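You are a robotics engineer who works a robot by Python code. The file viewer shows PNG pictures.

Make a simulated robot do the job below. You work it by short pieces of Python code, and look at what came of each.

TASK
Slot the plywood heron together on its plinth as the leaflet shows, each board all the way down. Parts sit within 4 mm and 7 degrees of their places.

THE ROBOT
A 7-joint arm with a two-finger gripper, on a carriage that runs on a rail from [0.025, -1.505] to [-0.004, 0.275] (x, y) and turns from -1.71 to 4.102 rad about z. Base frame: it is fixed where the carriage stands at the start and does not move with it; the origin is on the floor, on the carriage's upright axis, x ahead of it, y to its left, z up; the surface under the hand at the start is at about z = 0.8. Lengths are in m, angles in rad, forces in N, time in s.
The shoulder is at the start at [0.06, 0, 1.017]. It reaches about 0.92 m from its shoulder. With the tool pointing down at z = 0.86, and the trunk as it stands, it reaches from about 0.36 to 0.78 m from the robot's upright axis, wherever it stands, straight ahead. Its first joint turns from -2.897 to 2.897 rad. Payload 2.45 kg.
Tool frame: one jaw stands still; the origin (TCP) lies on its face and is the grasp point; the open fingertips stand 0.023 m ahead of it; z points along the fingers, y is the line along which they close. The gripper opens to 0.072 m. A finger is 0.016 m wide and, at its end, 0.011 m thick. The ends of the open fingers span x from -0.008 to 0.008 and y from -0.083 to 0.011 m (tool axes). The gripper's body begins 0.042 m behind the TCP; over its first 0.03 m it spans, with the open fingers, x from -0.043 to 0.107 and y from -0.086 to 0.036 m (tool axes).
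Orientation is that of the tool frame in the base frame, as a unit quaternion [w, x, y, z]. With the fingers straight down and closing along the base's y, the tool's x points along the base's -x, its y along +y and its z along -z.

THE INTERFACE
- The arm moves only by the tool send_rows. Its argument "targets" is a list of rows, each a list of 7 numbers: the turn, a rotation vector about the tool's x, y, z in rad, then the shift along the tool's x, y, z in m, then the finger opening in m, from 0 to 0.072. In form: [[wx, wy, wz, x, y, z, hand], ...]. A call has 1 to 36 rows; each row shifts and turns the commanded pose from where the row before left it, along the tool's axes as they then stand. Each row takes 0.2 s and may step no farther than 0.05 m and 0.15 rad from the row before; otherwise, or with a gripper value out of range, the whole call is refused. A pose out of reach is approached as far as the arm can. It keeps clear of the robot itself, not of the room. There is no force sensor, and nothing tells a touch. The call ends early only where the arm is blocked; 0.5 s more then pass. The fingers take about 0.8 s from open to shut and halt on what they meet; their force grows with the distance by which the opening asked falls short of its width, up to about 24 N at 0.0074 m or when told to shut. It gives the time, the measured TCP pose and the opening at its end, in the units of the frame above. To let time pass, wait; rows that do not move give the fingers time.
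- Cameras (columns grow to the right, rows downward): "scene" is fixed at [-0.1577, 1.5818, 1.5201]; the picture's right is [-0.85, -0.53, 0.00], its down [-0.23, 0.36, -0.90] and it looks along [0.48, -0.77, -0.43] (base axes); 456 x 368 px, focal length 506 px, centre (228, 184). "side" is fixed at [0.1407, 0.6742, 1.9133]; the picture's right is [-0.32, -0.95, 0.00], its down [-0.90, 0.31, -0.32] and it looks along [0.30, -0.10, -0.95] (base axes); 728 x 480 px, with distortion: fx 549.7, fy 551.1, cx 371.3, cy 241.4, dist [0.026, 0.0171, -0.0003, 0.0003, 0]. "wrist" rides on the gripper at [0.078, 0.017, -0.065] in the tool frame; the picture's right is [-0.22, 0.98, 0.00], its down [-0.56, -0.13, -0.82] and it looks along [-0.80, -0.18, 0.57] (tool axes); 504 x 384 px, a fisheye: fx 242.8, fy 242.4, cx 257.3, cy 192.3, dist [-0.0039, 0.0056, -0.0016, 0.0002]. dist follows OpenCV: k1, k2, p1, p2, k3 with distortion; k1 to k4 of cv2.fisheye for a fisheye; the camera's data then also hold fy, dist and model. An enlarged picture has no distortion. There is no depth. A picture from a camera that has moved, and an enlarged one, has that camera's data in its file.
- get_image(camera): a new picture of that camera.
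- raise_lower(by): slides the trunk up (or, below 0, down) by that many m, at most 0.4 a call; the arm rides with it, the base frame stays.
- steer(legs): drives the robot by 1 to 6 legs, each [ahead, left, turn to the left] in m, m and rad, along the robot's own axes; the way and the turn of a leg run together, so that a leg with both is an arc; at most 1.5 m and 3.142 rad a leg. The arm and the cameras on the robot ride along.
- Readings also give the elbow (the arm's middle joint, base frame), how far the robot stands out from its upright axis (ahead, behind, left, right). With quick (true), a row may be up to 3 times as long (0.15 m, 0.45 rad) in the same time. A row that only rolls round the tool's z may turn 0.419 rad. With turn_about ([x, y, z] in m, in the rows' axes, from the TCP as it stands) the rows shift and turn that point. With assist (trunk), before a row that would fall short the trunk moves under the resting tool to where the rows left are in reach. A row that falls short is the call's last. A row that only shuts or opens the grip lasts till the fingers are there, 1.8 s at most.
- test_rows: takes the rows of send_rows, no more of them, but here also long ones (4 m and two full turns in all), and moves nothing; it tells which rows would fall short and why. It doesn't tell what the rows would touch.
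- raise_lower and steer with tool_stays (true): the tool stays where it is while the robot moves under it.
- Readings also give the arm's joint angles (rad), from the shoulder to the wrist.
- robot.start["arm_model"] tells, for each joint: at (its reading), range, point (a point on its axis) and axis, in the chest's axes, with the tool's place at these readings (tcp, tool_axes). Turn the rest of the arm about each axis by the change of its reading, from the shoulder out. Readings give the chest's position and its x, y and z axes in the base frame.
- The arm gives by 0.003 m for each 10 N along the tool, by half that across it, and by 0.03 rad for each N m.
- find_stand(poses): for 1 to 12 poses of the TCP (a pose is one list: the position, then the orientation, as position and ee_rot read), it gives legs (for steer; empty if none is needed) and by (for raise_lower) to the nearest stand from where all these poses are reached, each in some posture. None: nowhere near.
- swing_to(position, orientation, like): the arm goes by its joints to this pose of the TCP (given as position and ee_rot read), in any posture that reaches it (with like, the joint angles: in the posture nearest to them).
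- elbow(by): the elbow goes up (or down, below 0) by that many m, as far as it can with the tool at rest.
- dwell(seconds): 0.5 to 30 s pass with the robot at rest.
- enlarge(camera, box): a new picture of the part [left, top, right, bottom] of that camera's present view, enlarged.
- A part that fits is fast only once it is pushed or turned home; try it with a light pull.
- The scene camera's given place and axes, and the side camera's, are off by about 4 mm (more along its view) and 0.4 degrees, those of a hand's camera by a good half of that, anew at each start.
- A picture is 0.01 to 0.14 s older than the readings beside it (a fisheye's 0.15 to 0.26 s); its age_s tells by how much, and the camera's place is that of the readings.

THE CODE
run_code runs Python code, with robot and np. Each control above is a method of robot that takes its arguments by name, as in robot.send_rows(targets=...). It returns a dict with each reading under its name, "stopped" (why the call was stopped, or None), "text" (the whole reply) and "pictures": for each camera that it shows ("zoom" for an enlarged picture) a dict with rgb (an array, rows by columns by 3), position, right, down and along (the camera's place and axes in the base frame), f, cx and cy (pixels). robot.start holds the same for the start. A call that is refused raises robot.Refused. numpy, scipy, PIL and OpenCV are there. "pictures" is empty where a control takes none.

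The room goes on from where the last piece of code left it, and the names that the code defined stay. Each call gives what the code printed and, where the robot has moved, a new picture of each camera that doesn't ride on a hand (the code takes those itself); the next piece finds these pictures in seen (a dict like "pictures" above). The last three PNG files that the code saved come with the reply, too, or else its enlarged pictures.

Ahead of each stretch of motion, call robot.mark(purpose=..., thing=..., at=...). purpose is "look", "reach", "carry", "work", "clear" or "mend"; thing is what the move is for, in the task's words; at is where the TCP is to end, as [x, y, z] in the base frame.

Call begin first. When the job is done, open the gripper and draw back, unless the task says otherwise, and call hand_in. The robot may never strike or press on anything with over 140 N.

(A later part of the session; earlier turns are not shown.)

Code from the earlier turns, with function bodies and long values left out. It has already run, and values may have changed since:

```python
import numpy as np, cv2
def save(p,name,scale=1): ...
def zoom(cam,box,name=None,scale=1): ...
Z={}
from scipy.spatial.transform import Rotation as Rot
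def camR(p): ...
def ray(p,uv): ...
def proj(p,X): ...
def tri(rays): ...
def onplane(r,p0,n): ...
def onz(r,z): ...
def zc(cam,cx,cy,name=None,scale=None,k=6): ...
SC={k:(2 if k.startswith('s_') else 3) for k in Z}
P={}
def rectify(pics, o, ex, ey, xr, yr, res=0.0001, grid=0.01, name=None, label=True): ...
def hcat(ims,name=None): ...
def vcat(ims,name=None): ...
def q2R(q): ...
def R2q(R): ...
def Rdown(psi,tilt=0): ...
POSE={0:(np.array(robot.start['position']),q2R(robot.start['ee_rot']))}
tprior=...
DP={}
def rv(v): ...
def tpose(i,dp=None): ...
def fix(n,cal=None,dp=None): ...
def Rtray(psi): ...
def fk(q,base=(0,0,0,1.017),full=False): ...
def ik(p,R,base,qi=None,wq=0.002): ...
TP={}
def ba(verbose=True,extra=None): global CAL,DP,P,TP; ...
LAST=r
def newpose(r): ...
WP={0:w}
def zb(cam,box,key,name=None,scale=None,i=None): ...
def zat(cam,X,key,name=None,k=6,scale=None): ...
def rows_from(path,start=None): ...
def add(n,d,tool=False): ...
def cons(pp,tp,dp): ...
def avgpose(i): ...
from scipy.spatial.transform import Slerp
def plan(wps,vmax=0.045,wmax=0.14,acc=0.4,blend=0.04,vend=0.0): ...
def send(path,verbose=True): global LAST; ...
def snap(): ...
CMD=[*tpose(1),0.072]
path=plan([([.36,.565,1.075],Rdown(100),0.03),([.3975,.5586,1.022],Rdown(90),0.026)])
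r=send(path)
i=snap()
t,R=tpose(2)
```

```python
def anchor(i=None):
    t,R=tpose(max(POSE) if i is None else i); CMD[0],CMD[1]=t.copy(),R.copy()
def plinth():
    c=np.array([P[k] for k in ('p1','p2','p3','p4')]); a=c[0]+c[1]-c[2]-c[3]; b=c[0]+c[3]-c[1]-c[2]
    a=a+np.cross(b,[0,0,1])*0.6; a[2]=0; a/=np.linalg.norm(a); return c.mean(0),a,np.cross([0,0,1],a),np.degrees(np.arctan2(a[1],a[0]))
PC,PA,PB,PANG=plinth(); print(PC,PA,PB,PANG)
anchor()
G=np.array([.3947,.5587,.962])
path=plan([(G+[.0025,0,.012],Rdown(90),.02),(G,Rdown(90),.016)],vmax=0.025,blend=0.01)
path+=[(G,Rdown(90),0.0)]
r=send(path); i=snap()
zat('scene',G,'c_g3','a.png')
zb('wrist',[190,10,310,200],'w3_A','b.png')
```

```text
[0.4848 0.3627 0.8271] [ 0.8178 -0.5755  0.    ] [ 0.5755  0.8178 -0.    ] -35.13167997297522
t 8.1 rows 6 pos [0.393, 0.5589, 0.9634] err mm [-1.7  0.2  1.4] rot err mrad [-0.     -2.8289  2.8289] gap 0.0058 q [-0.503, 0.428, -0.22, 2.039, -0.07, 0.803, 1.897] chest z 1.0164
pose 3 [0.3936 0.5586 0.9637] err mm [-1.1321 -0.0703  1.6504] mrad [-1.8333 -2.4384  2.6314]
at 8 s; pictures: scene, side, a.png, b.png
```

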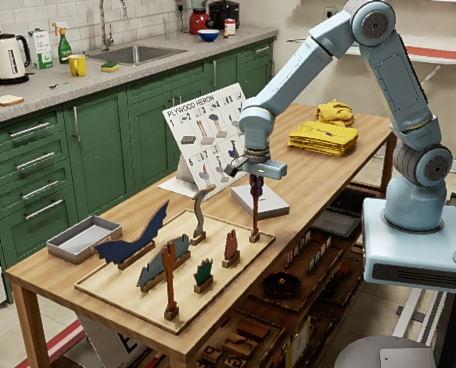

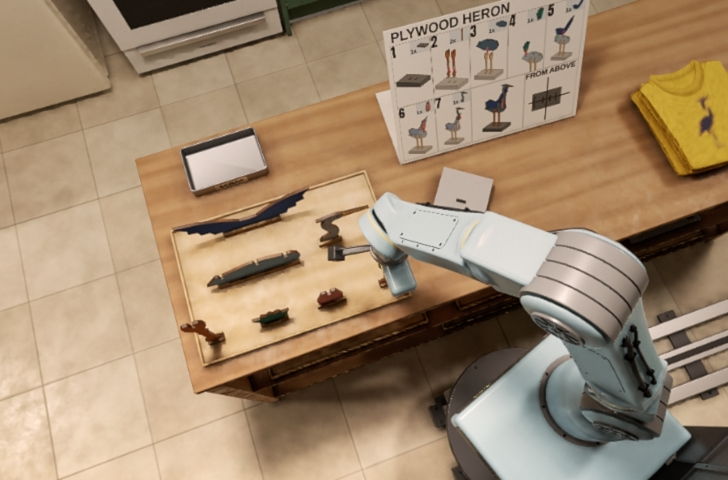

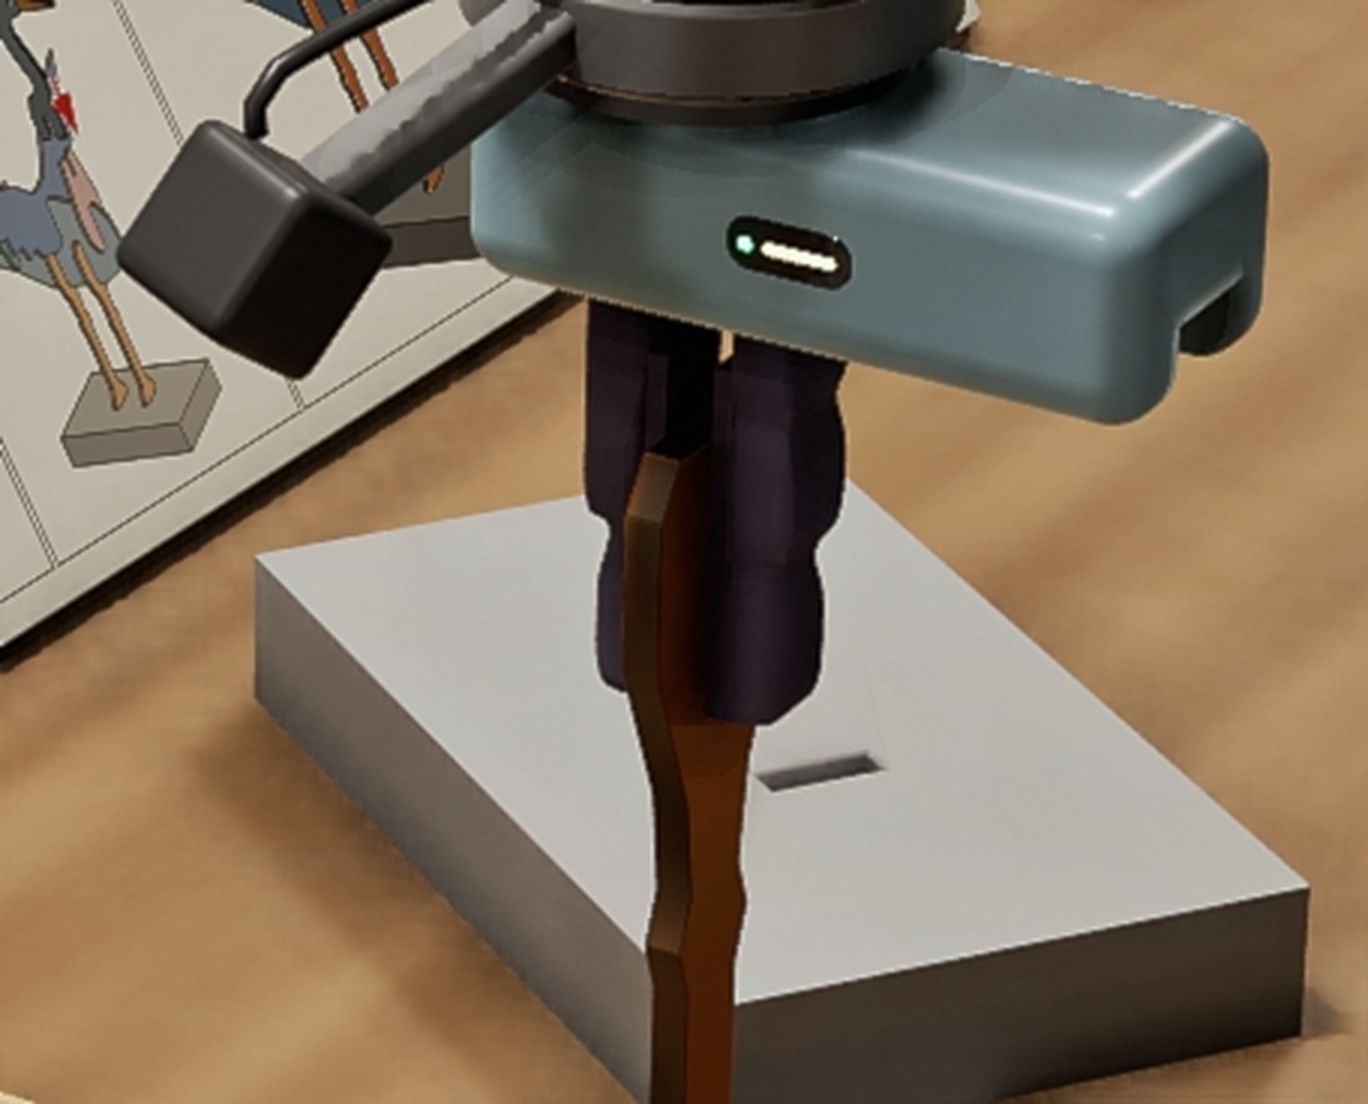

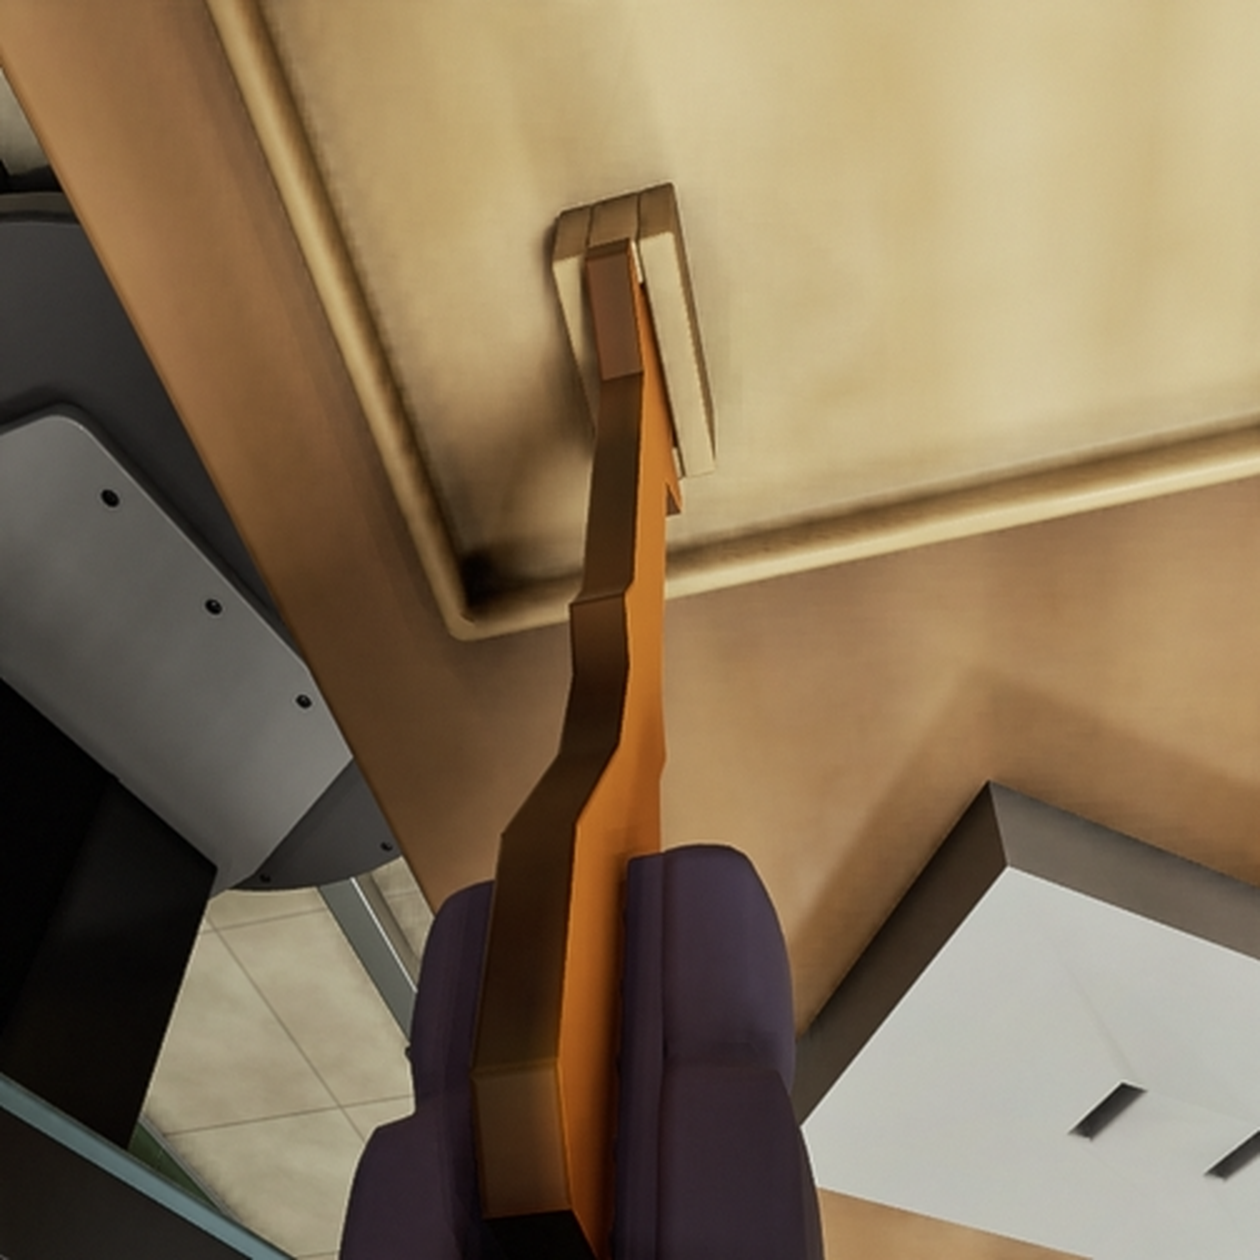

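```python
CMD[0]=CMD[0]-np.array([1.17,-0.97,-1.67])/1000+np.array([0,-.0006,0]); CMD[1]=rv(-np.array([3.5,2.4,-2.4])/1000+np.array([.0012,0,0]))@CMD[1]
RX=Rdown(PANG+90)
T=PC+PA*(0.022+0.003); T[2]=0.9637+0.0008
print(T)
robot.mark(purpose='carry',thing='first leg',at=T.tolist())
path=plan([(CMD[0]+[0,0,.055],CMD[1],0.),(T+[0,0,.055],RX,0.),(T+[0,0,.028],RX,0.)],blend=0.025,vmax=0.04)
print(np.array([p for p,R,g in path]))
r=send(path); i=snap()
zat('scene',T*[1,1,0]+[0,0,.85],'c_4','a.png')
zat('wrist',T*[1,1,0]+[0,0,.84],'w_4','b.png',k=6)
zat('side',T*[1,1,0]+[0,0,.84],'s_4','c.png',k=6)
```

```text
[0.5053 0.3483 0.9645]
[[0.3935 0.5591 0.979 ]
 [0.3952 0.5559 1.009 ]
 [0.4115 0.5251 1.0188]
 [0.4295 0.4913 1.0189]
 [0.4474 0.4574 1.0191]
 [0.4653 0.4236 1.0192]
 [0.4833 0.3898 1.0193]
 [0.4994 0.3594 1.0194]
 [0.5053 0.3483 1.004 ]
 [0.5053 0.3483 0.9925]]
t 10.6 rows 10 pos [0.5045, 0.3509, 0.9937] err mm [-0.7644  2.5694  1.2   ] rot err mrad [-0.8539 -2.6975  0.9797] gap 0.0058 q [-0.147, 0.447, -0.454, 1.932, 0.005, 0.955, 1.826] chest z 1.0164
pose 4 [0.5051 0.3509 0.9936] err mm [-0.1479  2.5833  1.1066] mrad [-2.7224 -3.1325  0.4859]
at 11 s; pictures: scene, side, a.png, b.png, c.png
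```

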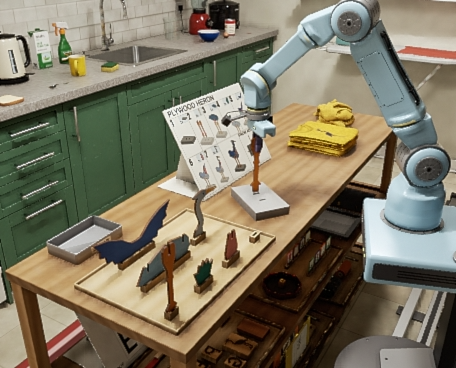

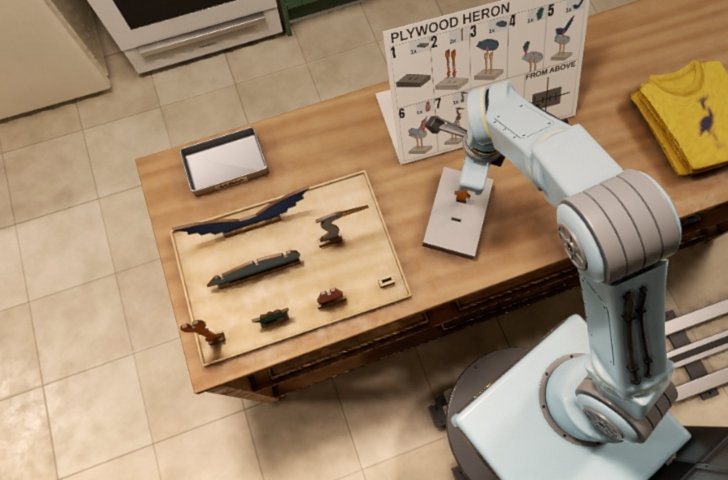

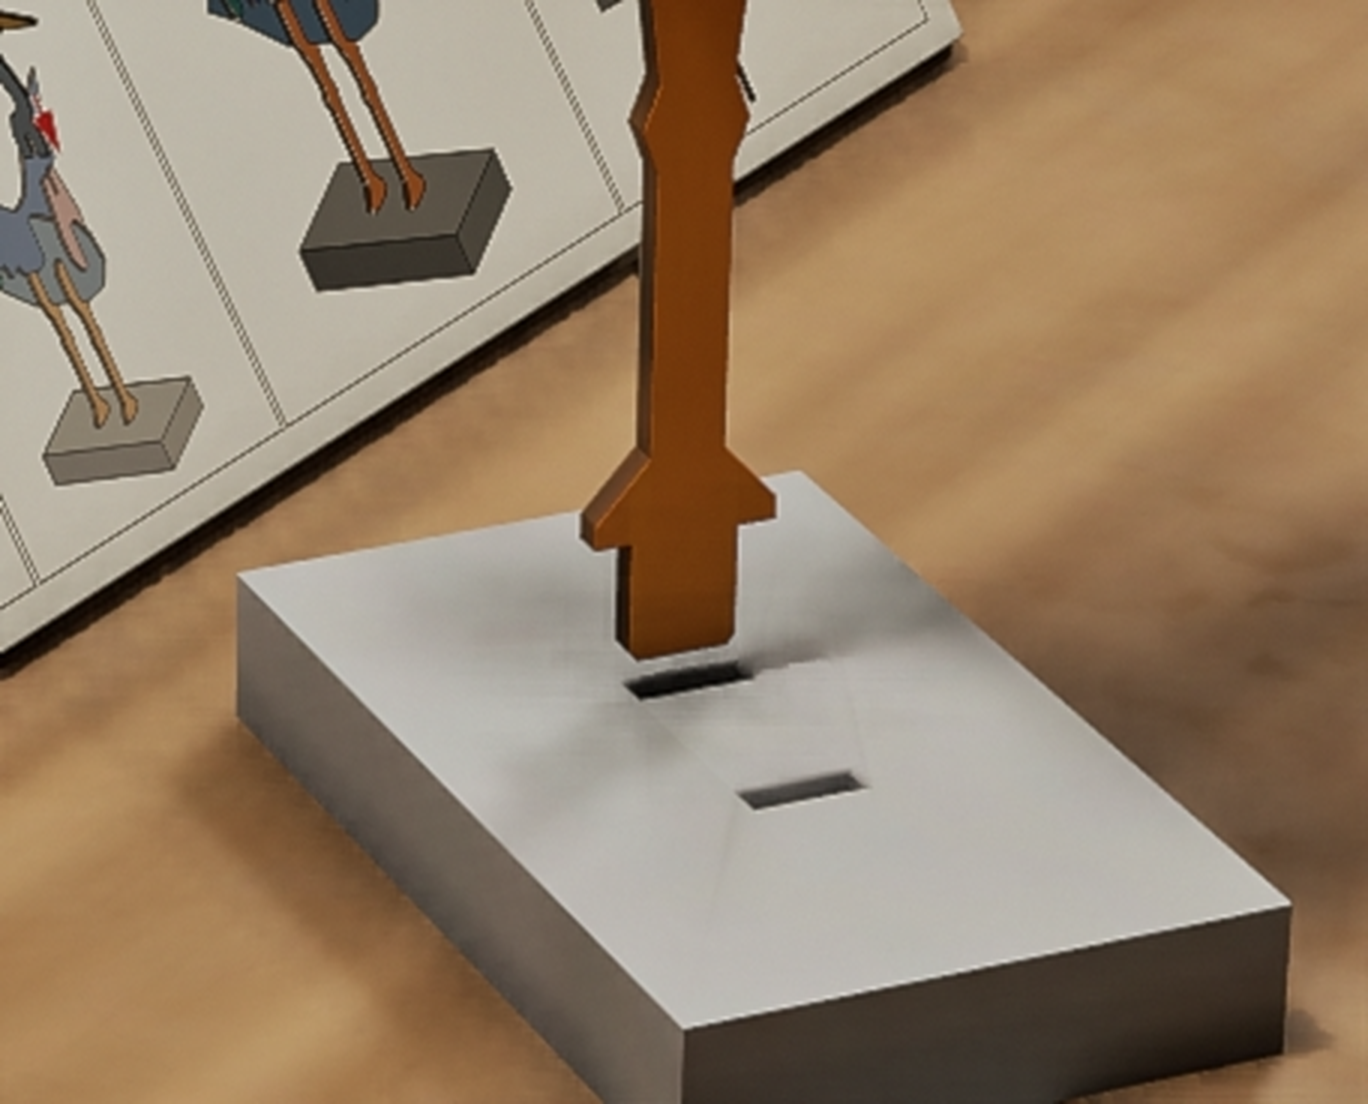

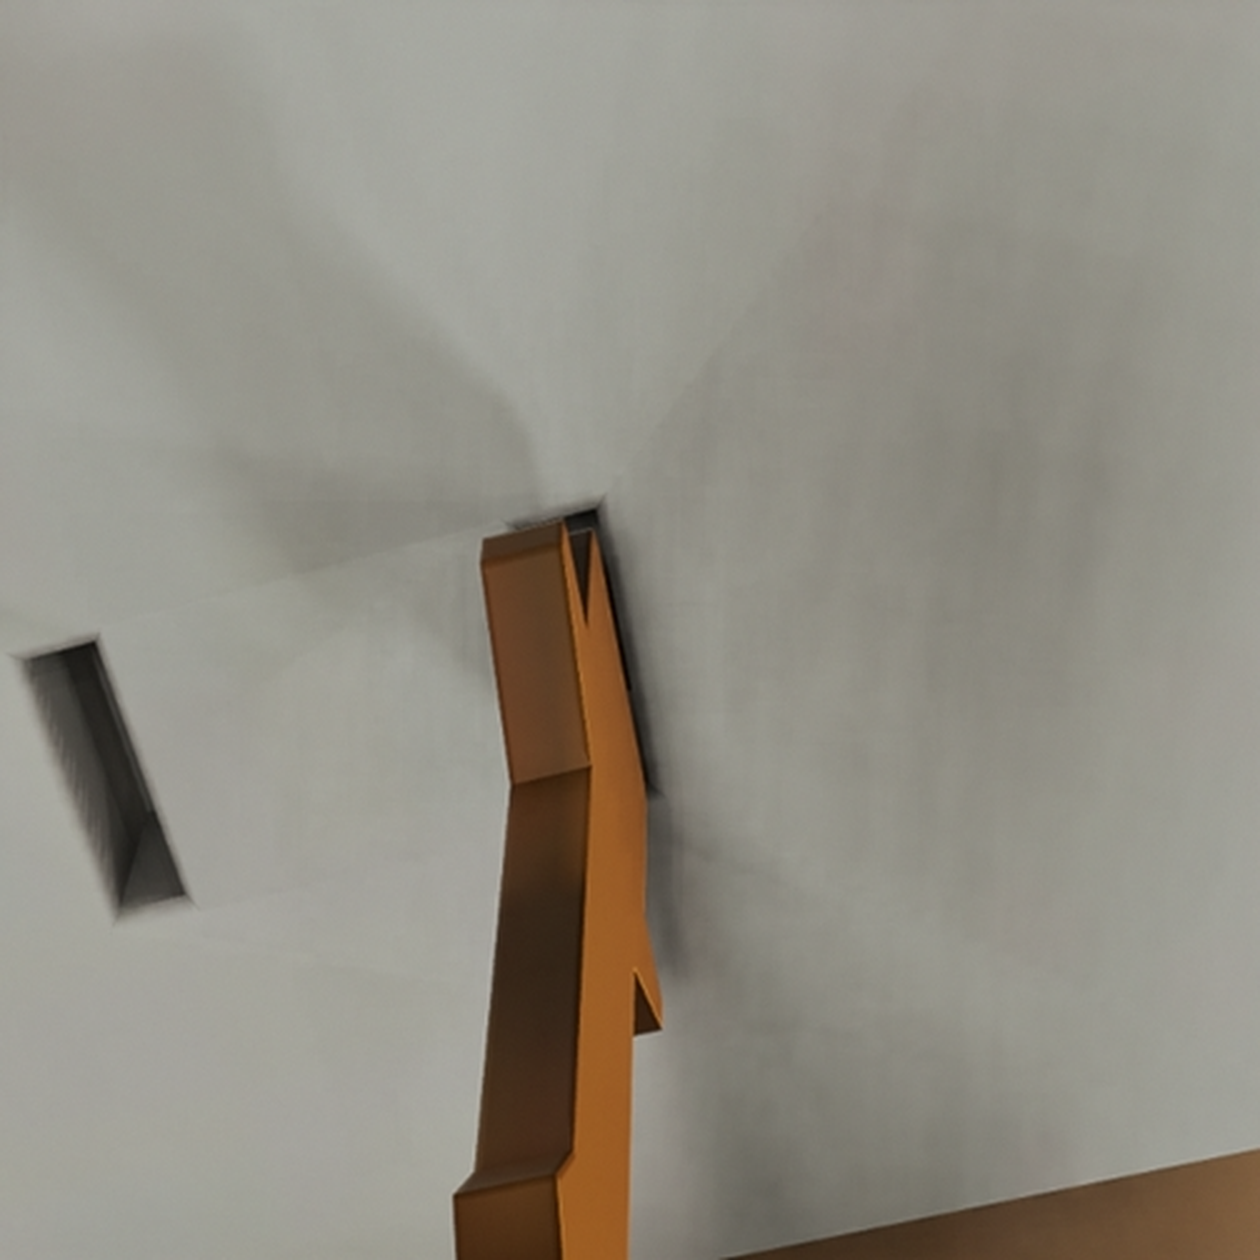

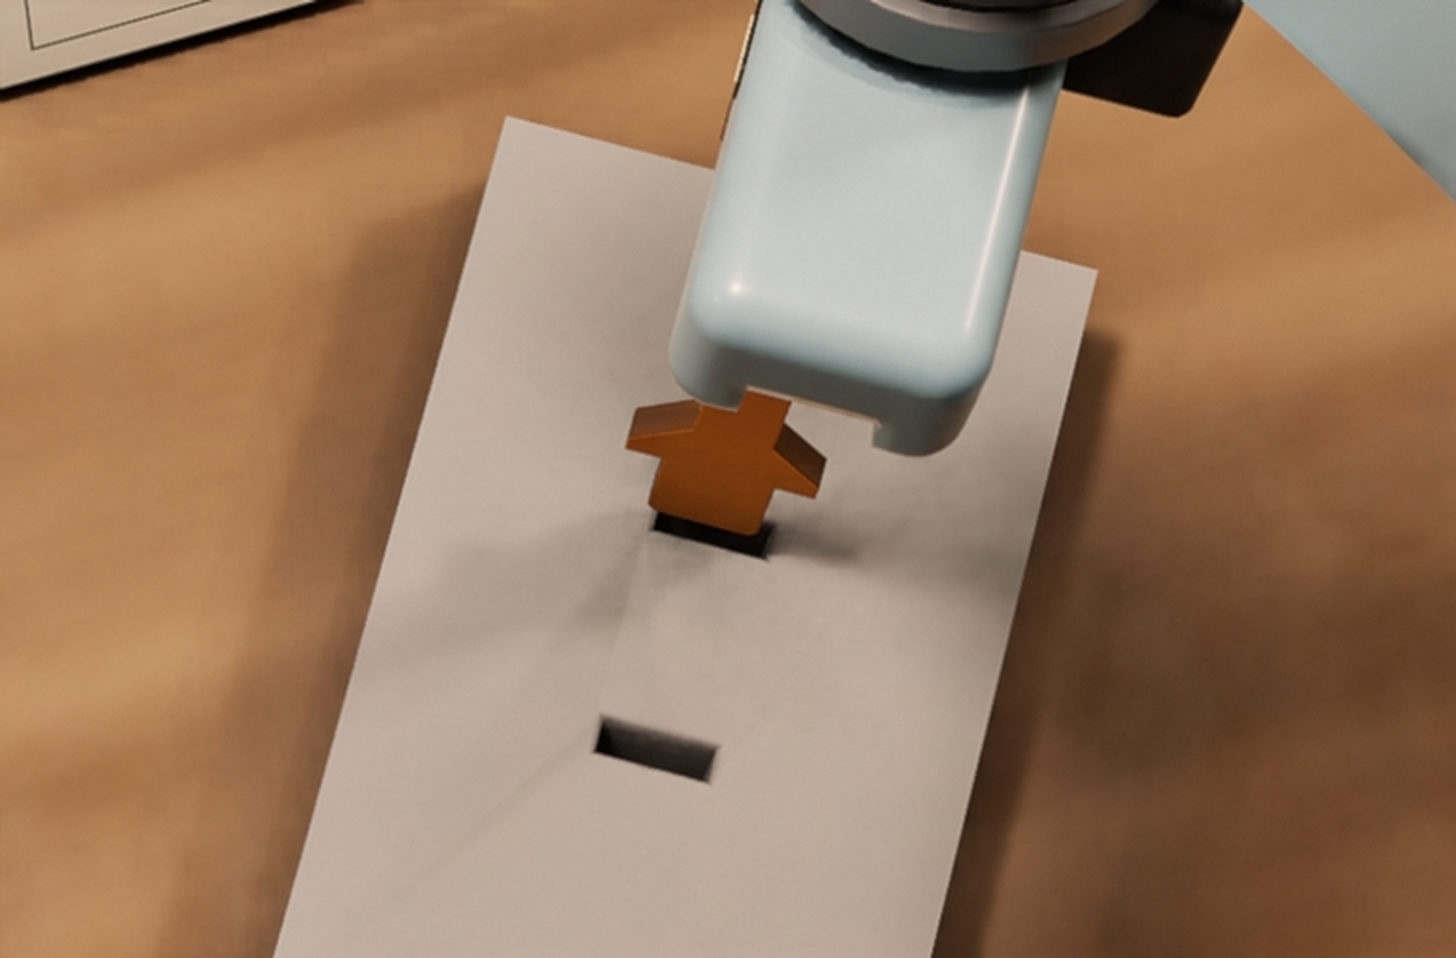

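```python
def rr(n,u,v): return ray(fix(n),np.array([u,v])/SC[n])
def pl(X): X=np.array(X)-PC; return np.array([X@PA,X@PB,X[...,2]]).T*1000
def lp(a,b,z): return PC+(a*PA+b*PB+np.array([0,0,z]))/1000
def tp(*o):
    X,e=tri([rr(*x) for x in o]); return X,max(e)*1000
for a,b in [((594,551),(626,449)),((776,517),(815,498)),((632,546),(660,457)),((738,524),(776,488)),((238,574),(506,116)),((800,470),(1097,270))]:
    X,e=tp(('c_4',*a),('s_4',*b)); print(pl(X),e)
for uv in [(638,660),(727,644),(629,648),(735,634)]: print(pl(onplane(rr('c_4',*uv),lp(18,0,0),PA)))
t,R=tpose(4); print('tcp',pl(t),'z axis',R[:,2]@PA,R[:,2]@PB,'x',R[:,0]@PA)
for uv in [(563,520),(484,540),(590,766),(512,784),(558,1174),(455,1196),(662,1029),(592,531)]:
    o,d=rr('w_4',*uv); print(uv,R.T@d, R.T@(onplane((o,d),t,R[:,1])-t)*1000, R.T@(onplane((o,d),t-R[:,1]*.006,R[:,1])-t)*1000)
for uv in [(22,660),(99,636),(190,899),(118,917),(600,504),(510,526),(652,795)]: print(uv,pl(onz(rr('w_4',*uv),PC[2]-.0003)))
```

```text
[19.0467 19.8154 29.1888] 0.24609120326300818
[ 18.9473 -14.083   29.4441] 0.002727433129011939
[18.9361 13.3336 29.1215] 0.28383382859629414
[19.0034 -7.0542 29.3597] 0.11721866037063097
[89.9478 54.9417 -0.1645] 0.0628188661738428
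[ 89.7259 -54.8746   0.1951] 0.004900879731636206
[18.     11.7842  7.6625]
[18.     -5.0437  7.4982]
[18.     13.5461 10.2741]
[18.     -6.5108  9.123 ]
tcp [ 23.3924   2.0276 166.5172] z axis 0.004128564169052474 -0.00042285700837455393 x -0.000485041478949948
(563, 520) [-0.2799 -0.0952  0.9553] [ 16.366   -0.     141.0709] [ -1.2706  -6.     201.2607]
(484, 540) [-0.2788 -0.1225  0.9525] [30.0519 -0.     94.5131] [ 16.3967  -6.     141.1587]
(590, 766) [-0.3455 -0.1014  0.9329] [  6.6989  -0.     123.9485] [-13.7499  -6.     179.1572]
(512, 784) [-0.3441 -0.1296  0.93  ] [22.2317  0.     82.167 ] [  6.3015  -6.     125.2211]
(558, 1174) [-0.4579 -0.1403  0.8779] [ 9.6979 -0.     63.1831] [ -9.8785  -6.     100.7146]
(455, 1196) [-0.4549 -0.1802  0.8721] [24.9361 -0.     33.9792] [ 9.7927 -6.     63.015 ]
(662, 1029) [-0.4245 -0.0923  0.9007] [-17.8762  -0.     135.4886] [-45.4742  -6.     194.0544]
(592, 531) [-0.2848 -0.0863  0.9547] [  8.9334   0.     162.2927] [-10.8653  -6.     228.656 ]
(22, 660) [-26.2733  11.0568  -0.3   ]
(99, 636) [-19.1108  11.2941  -0.3   ]
(190, 899) [-19.2976  -9.9556  -0.3   ]
(118, 917) [-26.4171  -9.989   -0.3   ]
(600, 504) [24.7416 11.1858 -0.3   ]
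(510, 526) [17.1388 11.3177 -0.3   ]
(652, 795) [ 24.3047 -10.6498  -0.3   ]
at 11 s; pictures: none, as the robot has not moved
```

```python
def nudge(da,db,dz,n=2,g=None,rot=None,about=None):
    p0=CMD[0].copy();R0=CMD[1].copy(); d=(da*PA+db*PB+np.array([0,0,dz]))/1000; out=[]
    for k in range(1,n+1):
        f=k/n; Q=np.eye(3) if rot is None else rv(f*(rot[0]*PA+rot[1]*PB+np.array([0,0,rot[2]]))/1000)
        c=p0 if about is None else np.array(about)
        out.append((c+Q@(p0-c)+f*d,Q@R0,CMD[2] if g is None else g))
    return out
r=send(nudge(0,-2.8,-6)); i=snap()
zat('scene',T*[1,1,0]+[0,0,.85],'c_5','a.png')
zat('side',T*[1,1,0]+[0,0,.84],'s_5','c.png',k=6)
```

```text
t 11.9 rows 2 pos [0.5047, 0.3472, 0.9859] err mm [ 1.0469  1.1594 -0.6   ] rot err mrad [0.     0.     2.7542] gap 0.0058 q [-0.133, 0.456, -0.449, 1.943, 0.023, 0.934, 1.813] chest z 1.0164
pose 5 [0.5052 0.3471 0.9855] err mm [ 1.5475  1.0837 -1.0207] mrad [ 0.2601 -1.2087  1.8624]
at 12 s; pictures: scene, side, a.png, c.png
```

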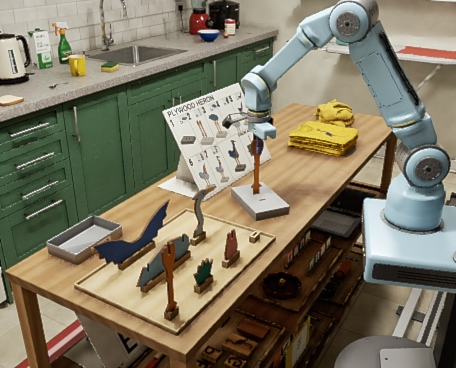

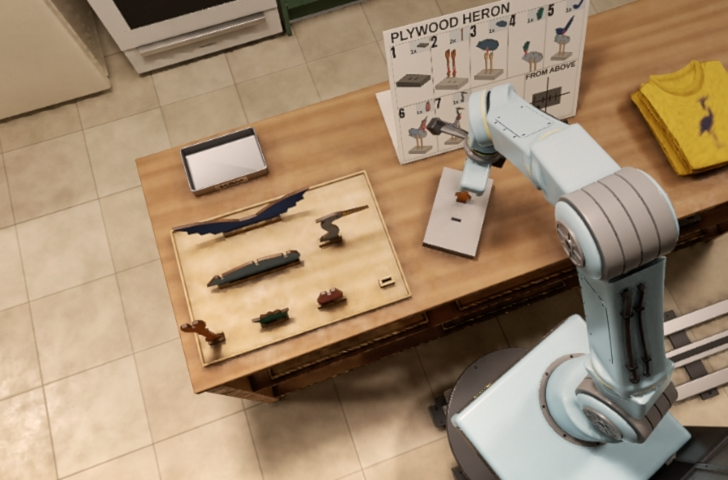

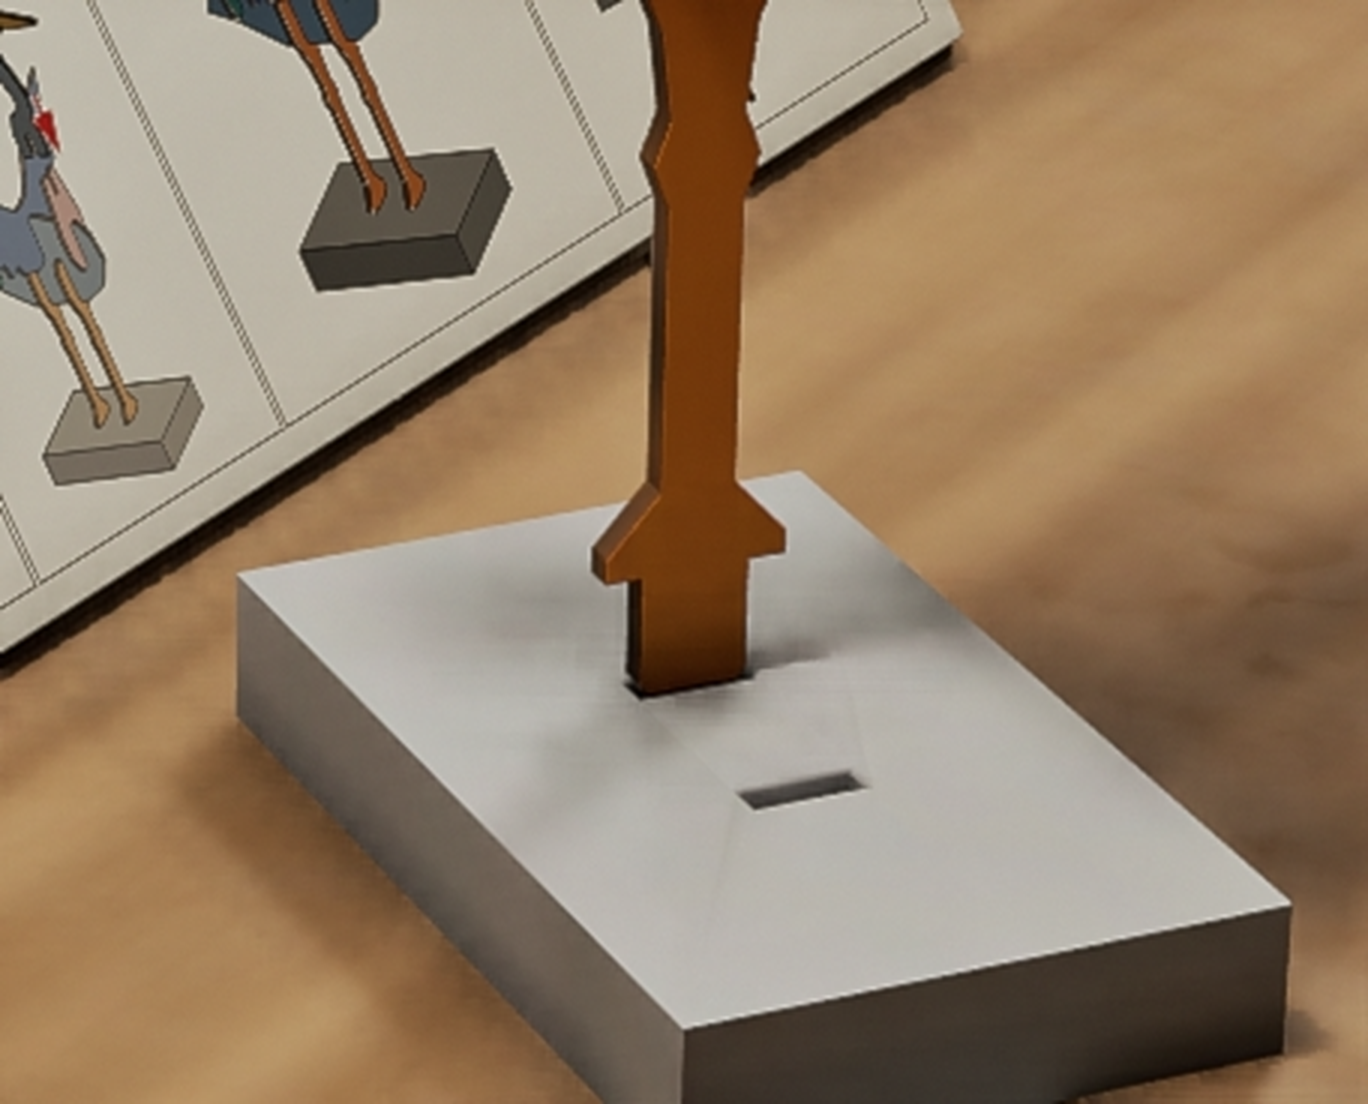

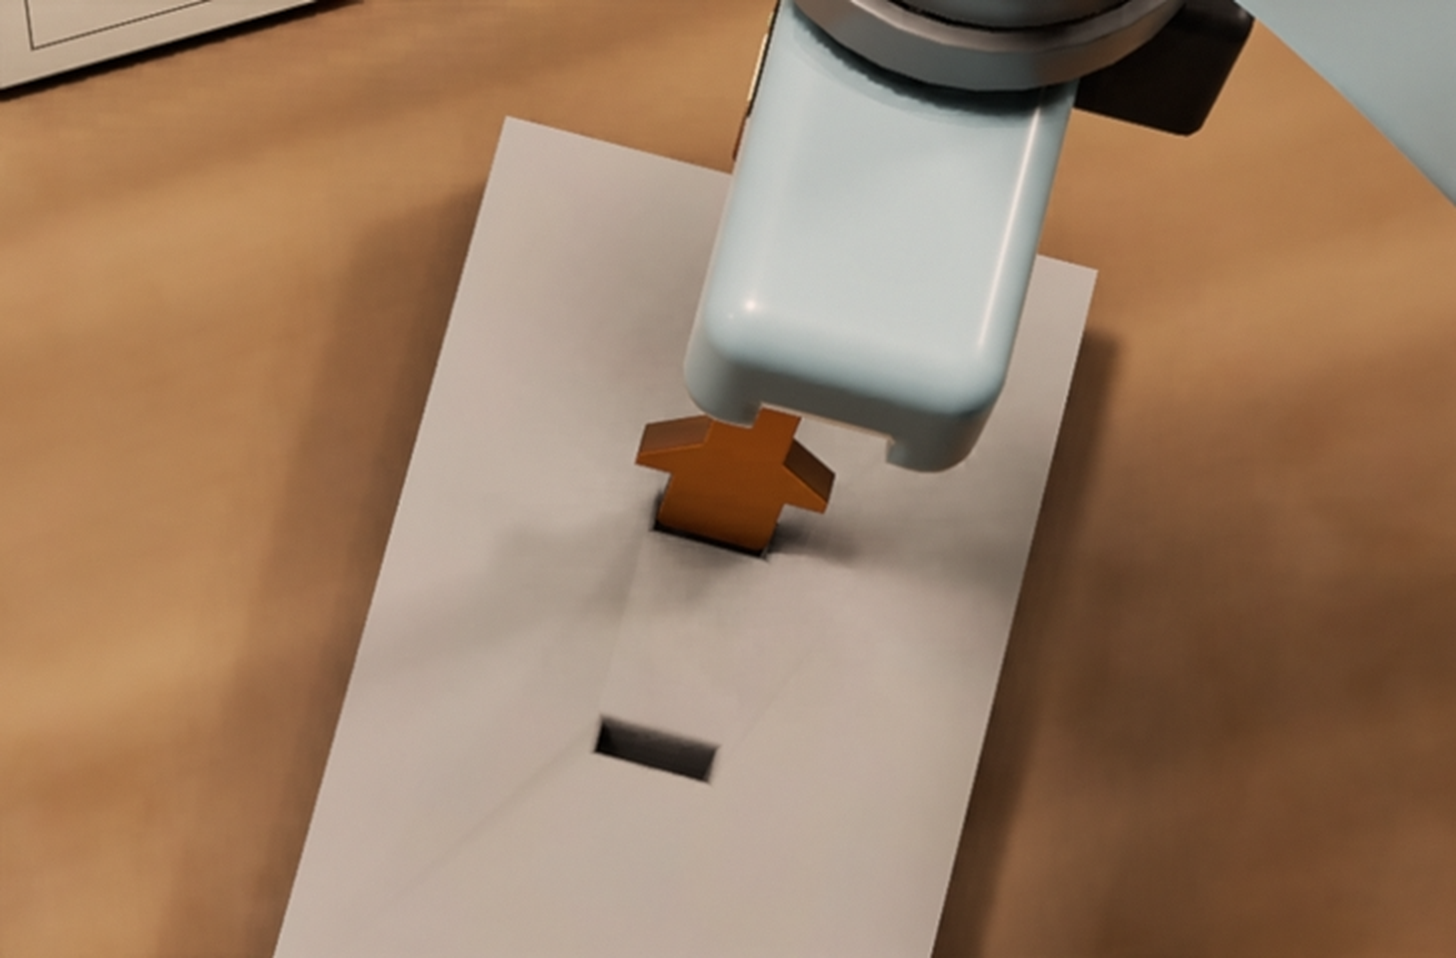

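```python
XX=[]
for a,b in [((605,585),(636,463)),((785,552),(824,513))]:
    X,e=tp(('c_5',*a),('s_5',*b)); print(pl(X),e); XX.append(pl(X))
m=np.mean(XX,0); print(m, pl(tpose(5)[0]))
assert abs(m[0]-19)<1 and abs(m[1])<1
robot.mark(purpose='work',thing='first leg',at=T.tolist())
r=send(nudge(19-m[0],-m[1],-(m[2]+3),n=5)); i=snap(); print(pl(tpose(i)[0]))
zat('scene',T*[1,1,0]+[0,0,.85],'c_6','a.png')
zat('side',T*[1,1,0]+[0,0,.84],'s_6','c.png',k=6)
```

```text
[20.2046 17.1563 21.8234] 0.12980244595456394
[ 20.1012 -16.6899  21.8247] 0.05909209310240126
[20.1529  0.2332 21.824 ] [ 25.642   -1.0232 158.3899]
Traceback (most recent call last):
  File "code27", line 6, in <module>
    assert abs(m[0]-19)<1 and abs(m[1])<1
           ^^^^^^^^^^^^^^^^^^^^^^^^^^^^^^
AssertionError
at 12 s; pictures: none, as the robot has not moved
```

```python
def chain(steps,g=None):
    # steps: list of cumulative (da,db,dz) in mm from the present commanded pose
    return [(CMD[0]+(s[0]*PA+s[1]*PB+np.array([0,0,s[2]]))/1000,CMD[1].copy(),CMD[2] if g is None else g) for s in steps]
robot.mark(purpose='work',thing='first leg',at=T.tolist())
r=send(chain([(-1.1,0,-0.5),(-1.1,0,-3),(-1.1,.3,-8),(-1.1,.5,-14),(-1.1,.6,-20),(-1.1,.6,-25)])); i=snap(); print(pl(tpose(i)[0]))
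zat('scene',T*[1,1,0]+[0,0,.85],'c_6','a.png')
zat('side',T*[1,1,0]+[0,0,.84],'s_6','c.png',k=6)
```

```text
t 13.4 rows 6 pos [0.5034, 0.3482, 0.9649] err mm [0.3012 1.0357 3.4   ] rot err mrad [-3.4805 -6.3112  0.0579] gap 0.0058 q [-0.127, 0.489, -0.438, 1.972, 0.068, 0.859, 1.819] chest z 1.0167
pose 6 [0.5036 0.3482 0.9645] err mm [0.4863 1.0797 2.9563] mrad [-4.4966 -5.2504 -0.2791]
[ 23.6764  -1.0372 137.3669]
at 13 s; pictures: scene, side, a.png, c.png
```

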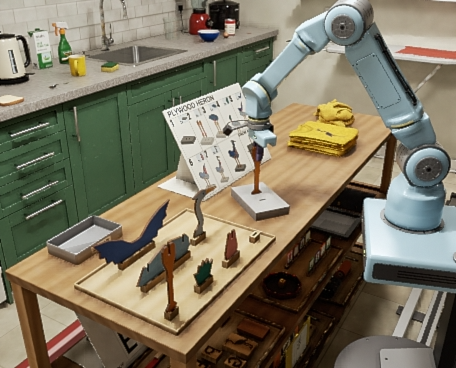

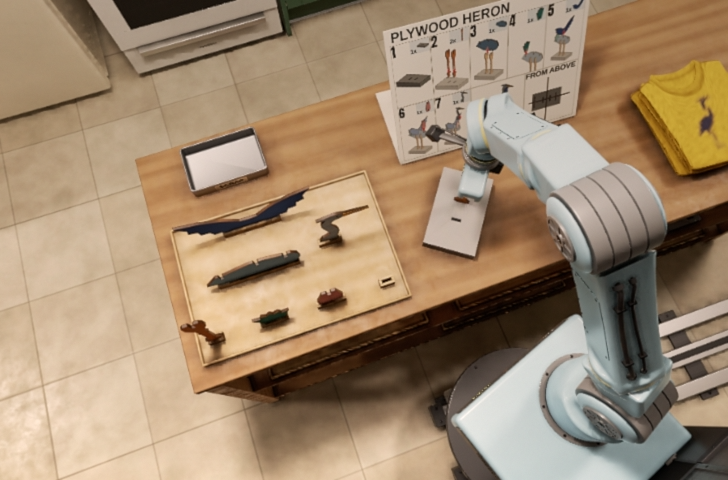

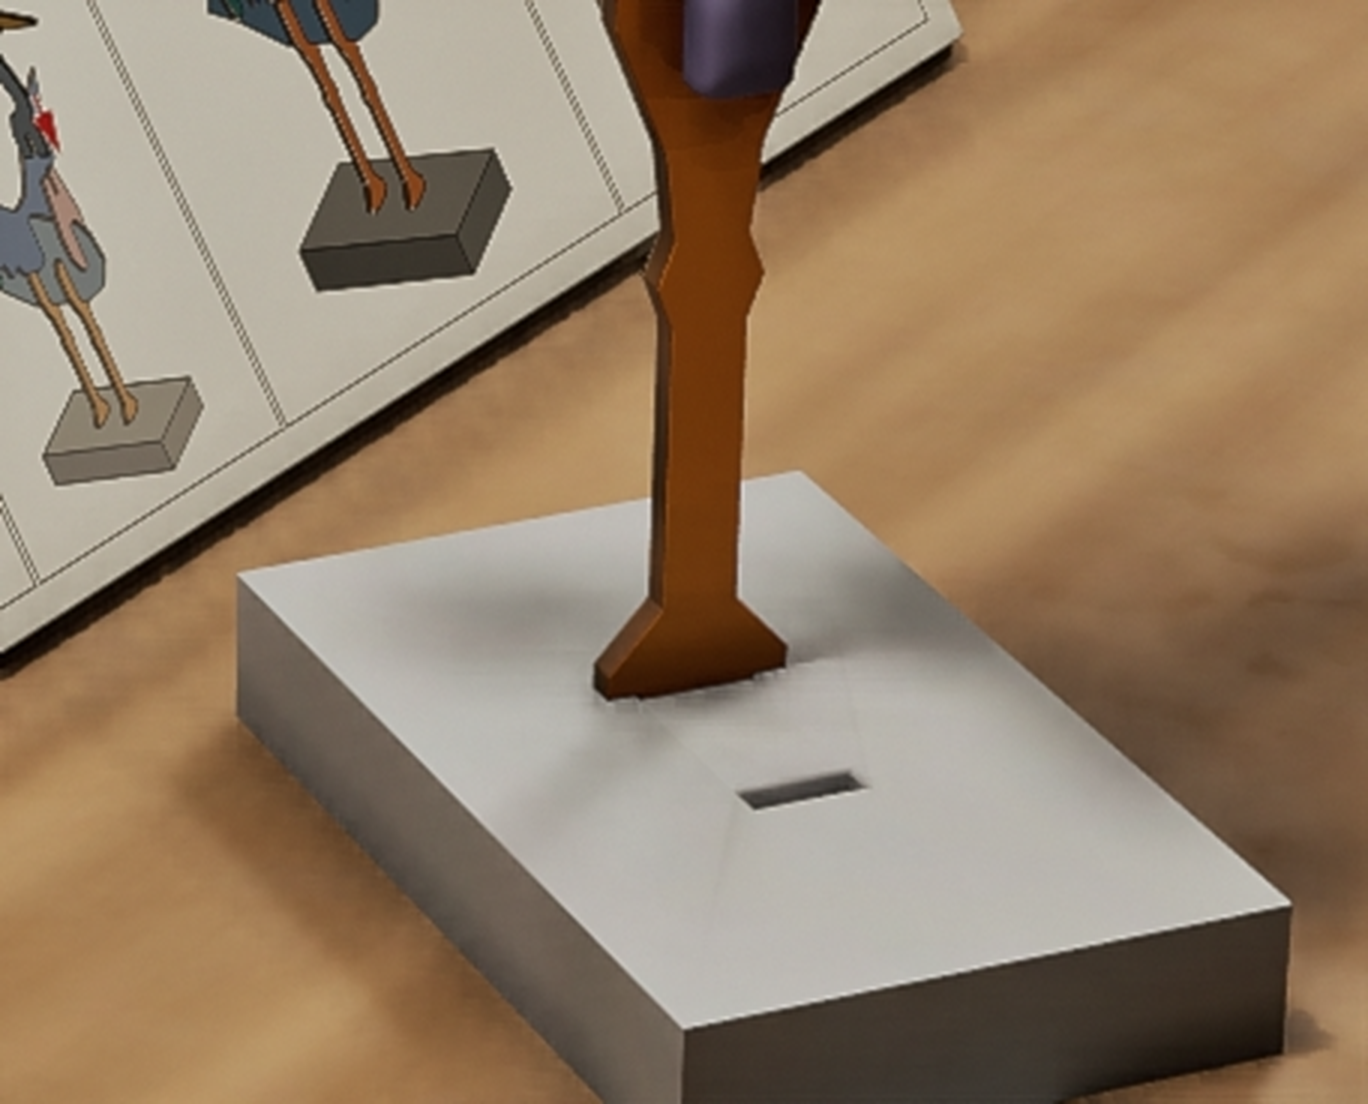

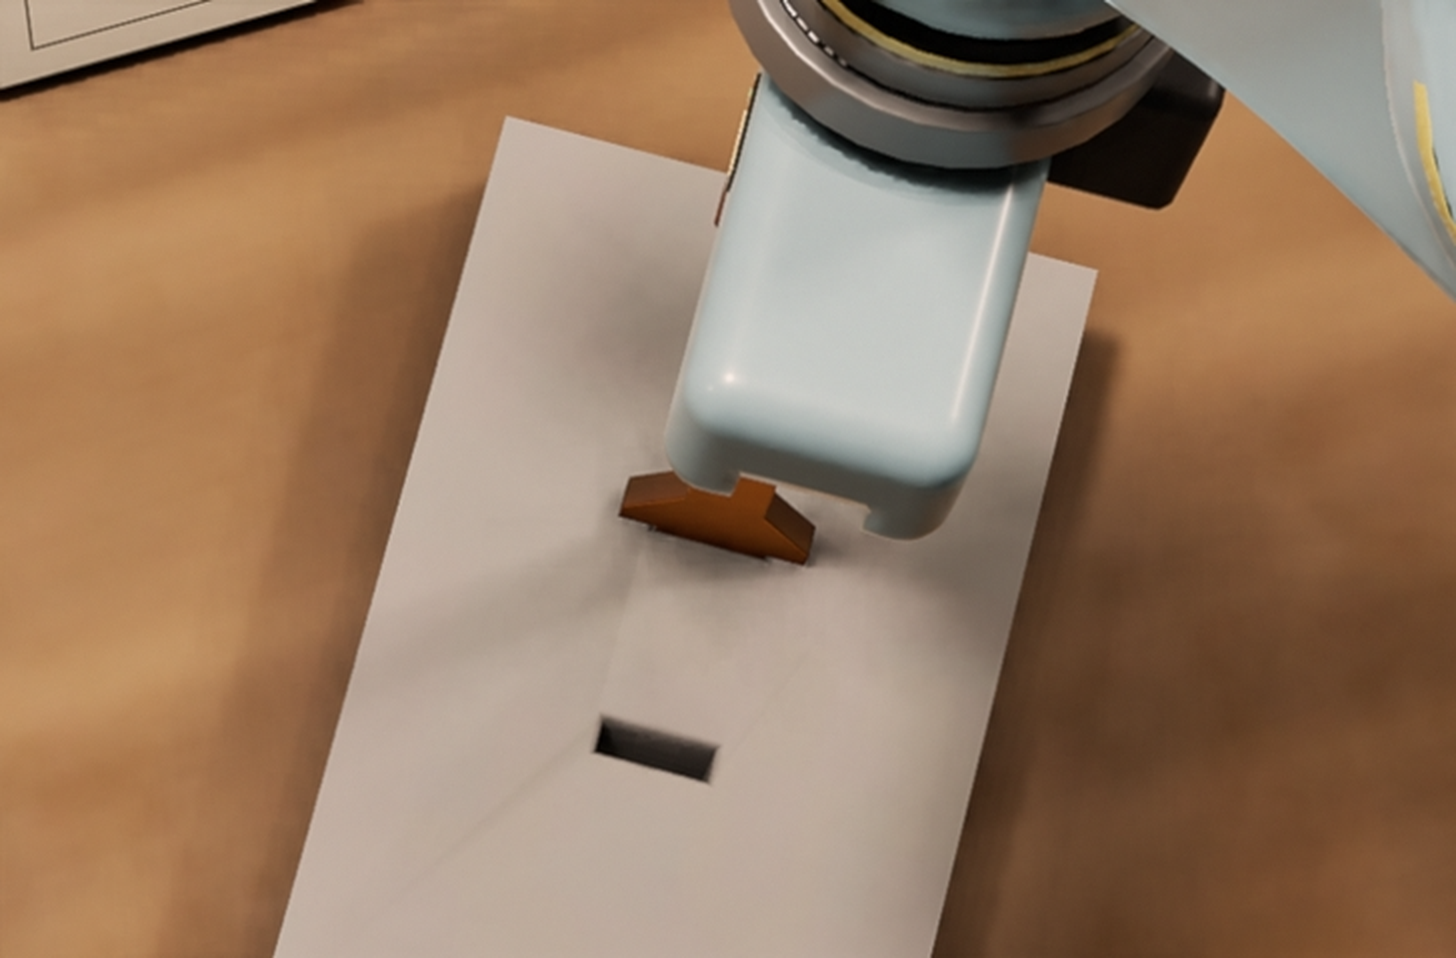

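```python
for a,b in [((608,701),(619,516)),((787,667),(807,565))]:
    X,e=tp(('c_6',*a),('s_6',*b)); print(pl(X),e)
print(pl(CMD[0]))
r=send(chain([(0.4,0.4,3),(0.4,0.4,5.5)])); i=snap(); print(pl(tpose(i)[0]))
zat('scene',T*[1,1,0]+[0,0,.85],'c_7','a.png')
def flow(n1,n2,box,up=1):
    a=cv2.cvtColor(Z[n1]['rgb'].astype(np.uint8),cv2.COLOR_RGB2GRAY).astype(np.float32);b=cv2.cvtColor(Z[n2]['rgb'].astype(np.uint8),cv2.COLOR_RGB2GRAY).astype(np.float32)
    l,t,r_,bt=[int(v/SC[n1]) for v in box]; W=np.array([[1,0,l],[0,1,t]],np.float32)
    cc,W=cv2.findTransformECC(a[t:bt,l:r_],b,W,cv2.MOTION_TRANSLATION,(3,100,1e-6),None,3); return np.array([W[0,2]-l,W[1,2]-t]),cc
print('leg knee px',flow('c_6','c_7',(630,200,780,340)),'foot',flow('c_6','c_7',(600,560,790,660)),'plinth',flow('c_6','c_7',(620,980,760,1080)))
```

```text
[18.9751 16.7788  0.3758] 0.003506879107180043
[ 19.3121 -17.4826   0.1046] 0.1093657035089441
[ 23.9     -2.2    134.4106]
t 14.2 rows 2 pos [0.5044, 0.349, 0.9676] err mm [0.7439 1.7387 0.6   ] rot err mrad [-2.6296 -3.6193  0.9797] gap 0.0058 q [-0.129, 0.485, -0.44, 1.965, 0.061, 0.873, 1.817] chest z 1.0163
pose 7 [0.5045 0.3484 0.9667] err mm [ 0.8149  1.1863 -0.2972] mrad [-4.1149 -2.1605  1.091 ]
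[ 24.2838  -0.3609 139.6134]
leg knee px (array([-1.3677,  0.1626], dtype=float32), 0.9668425409989844) foot (array([-0.9566, -3.5011], dtype=float32), 0.9985129028544082) plinth (array([-0.0731, -0.0008], dtype=float32), 0.9991818263415753)
at 14 s; pictures: scene, side, a.png
```

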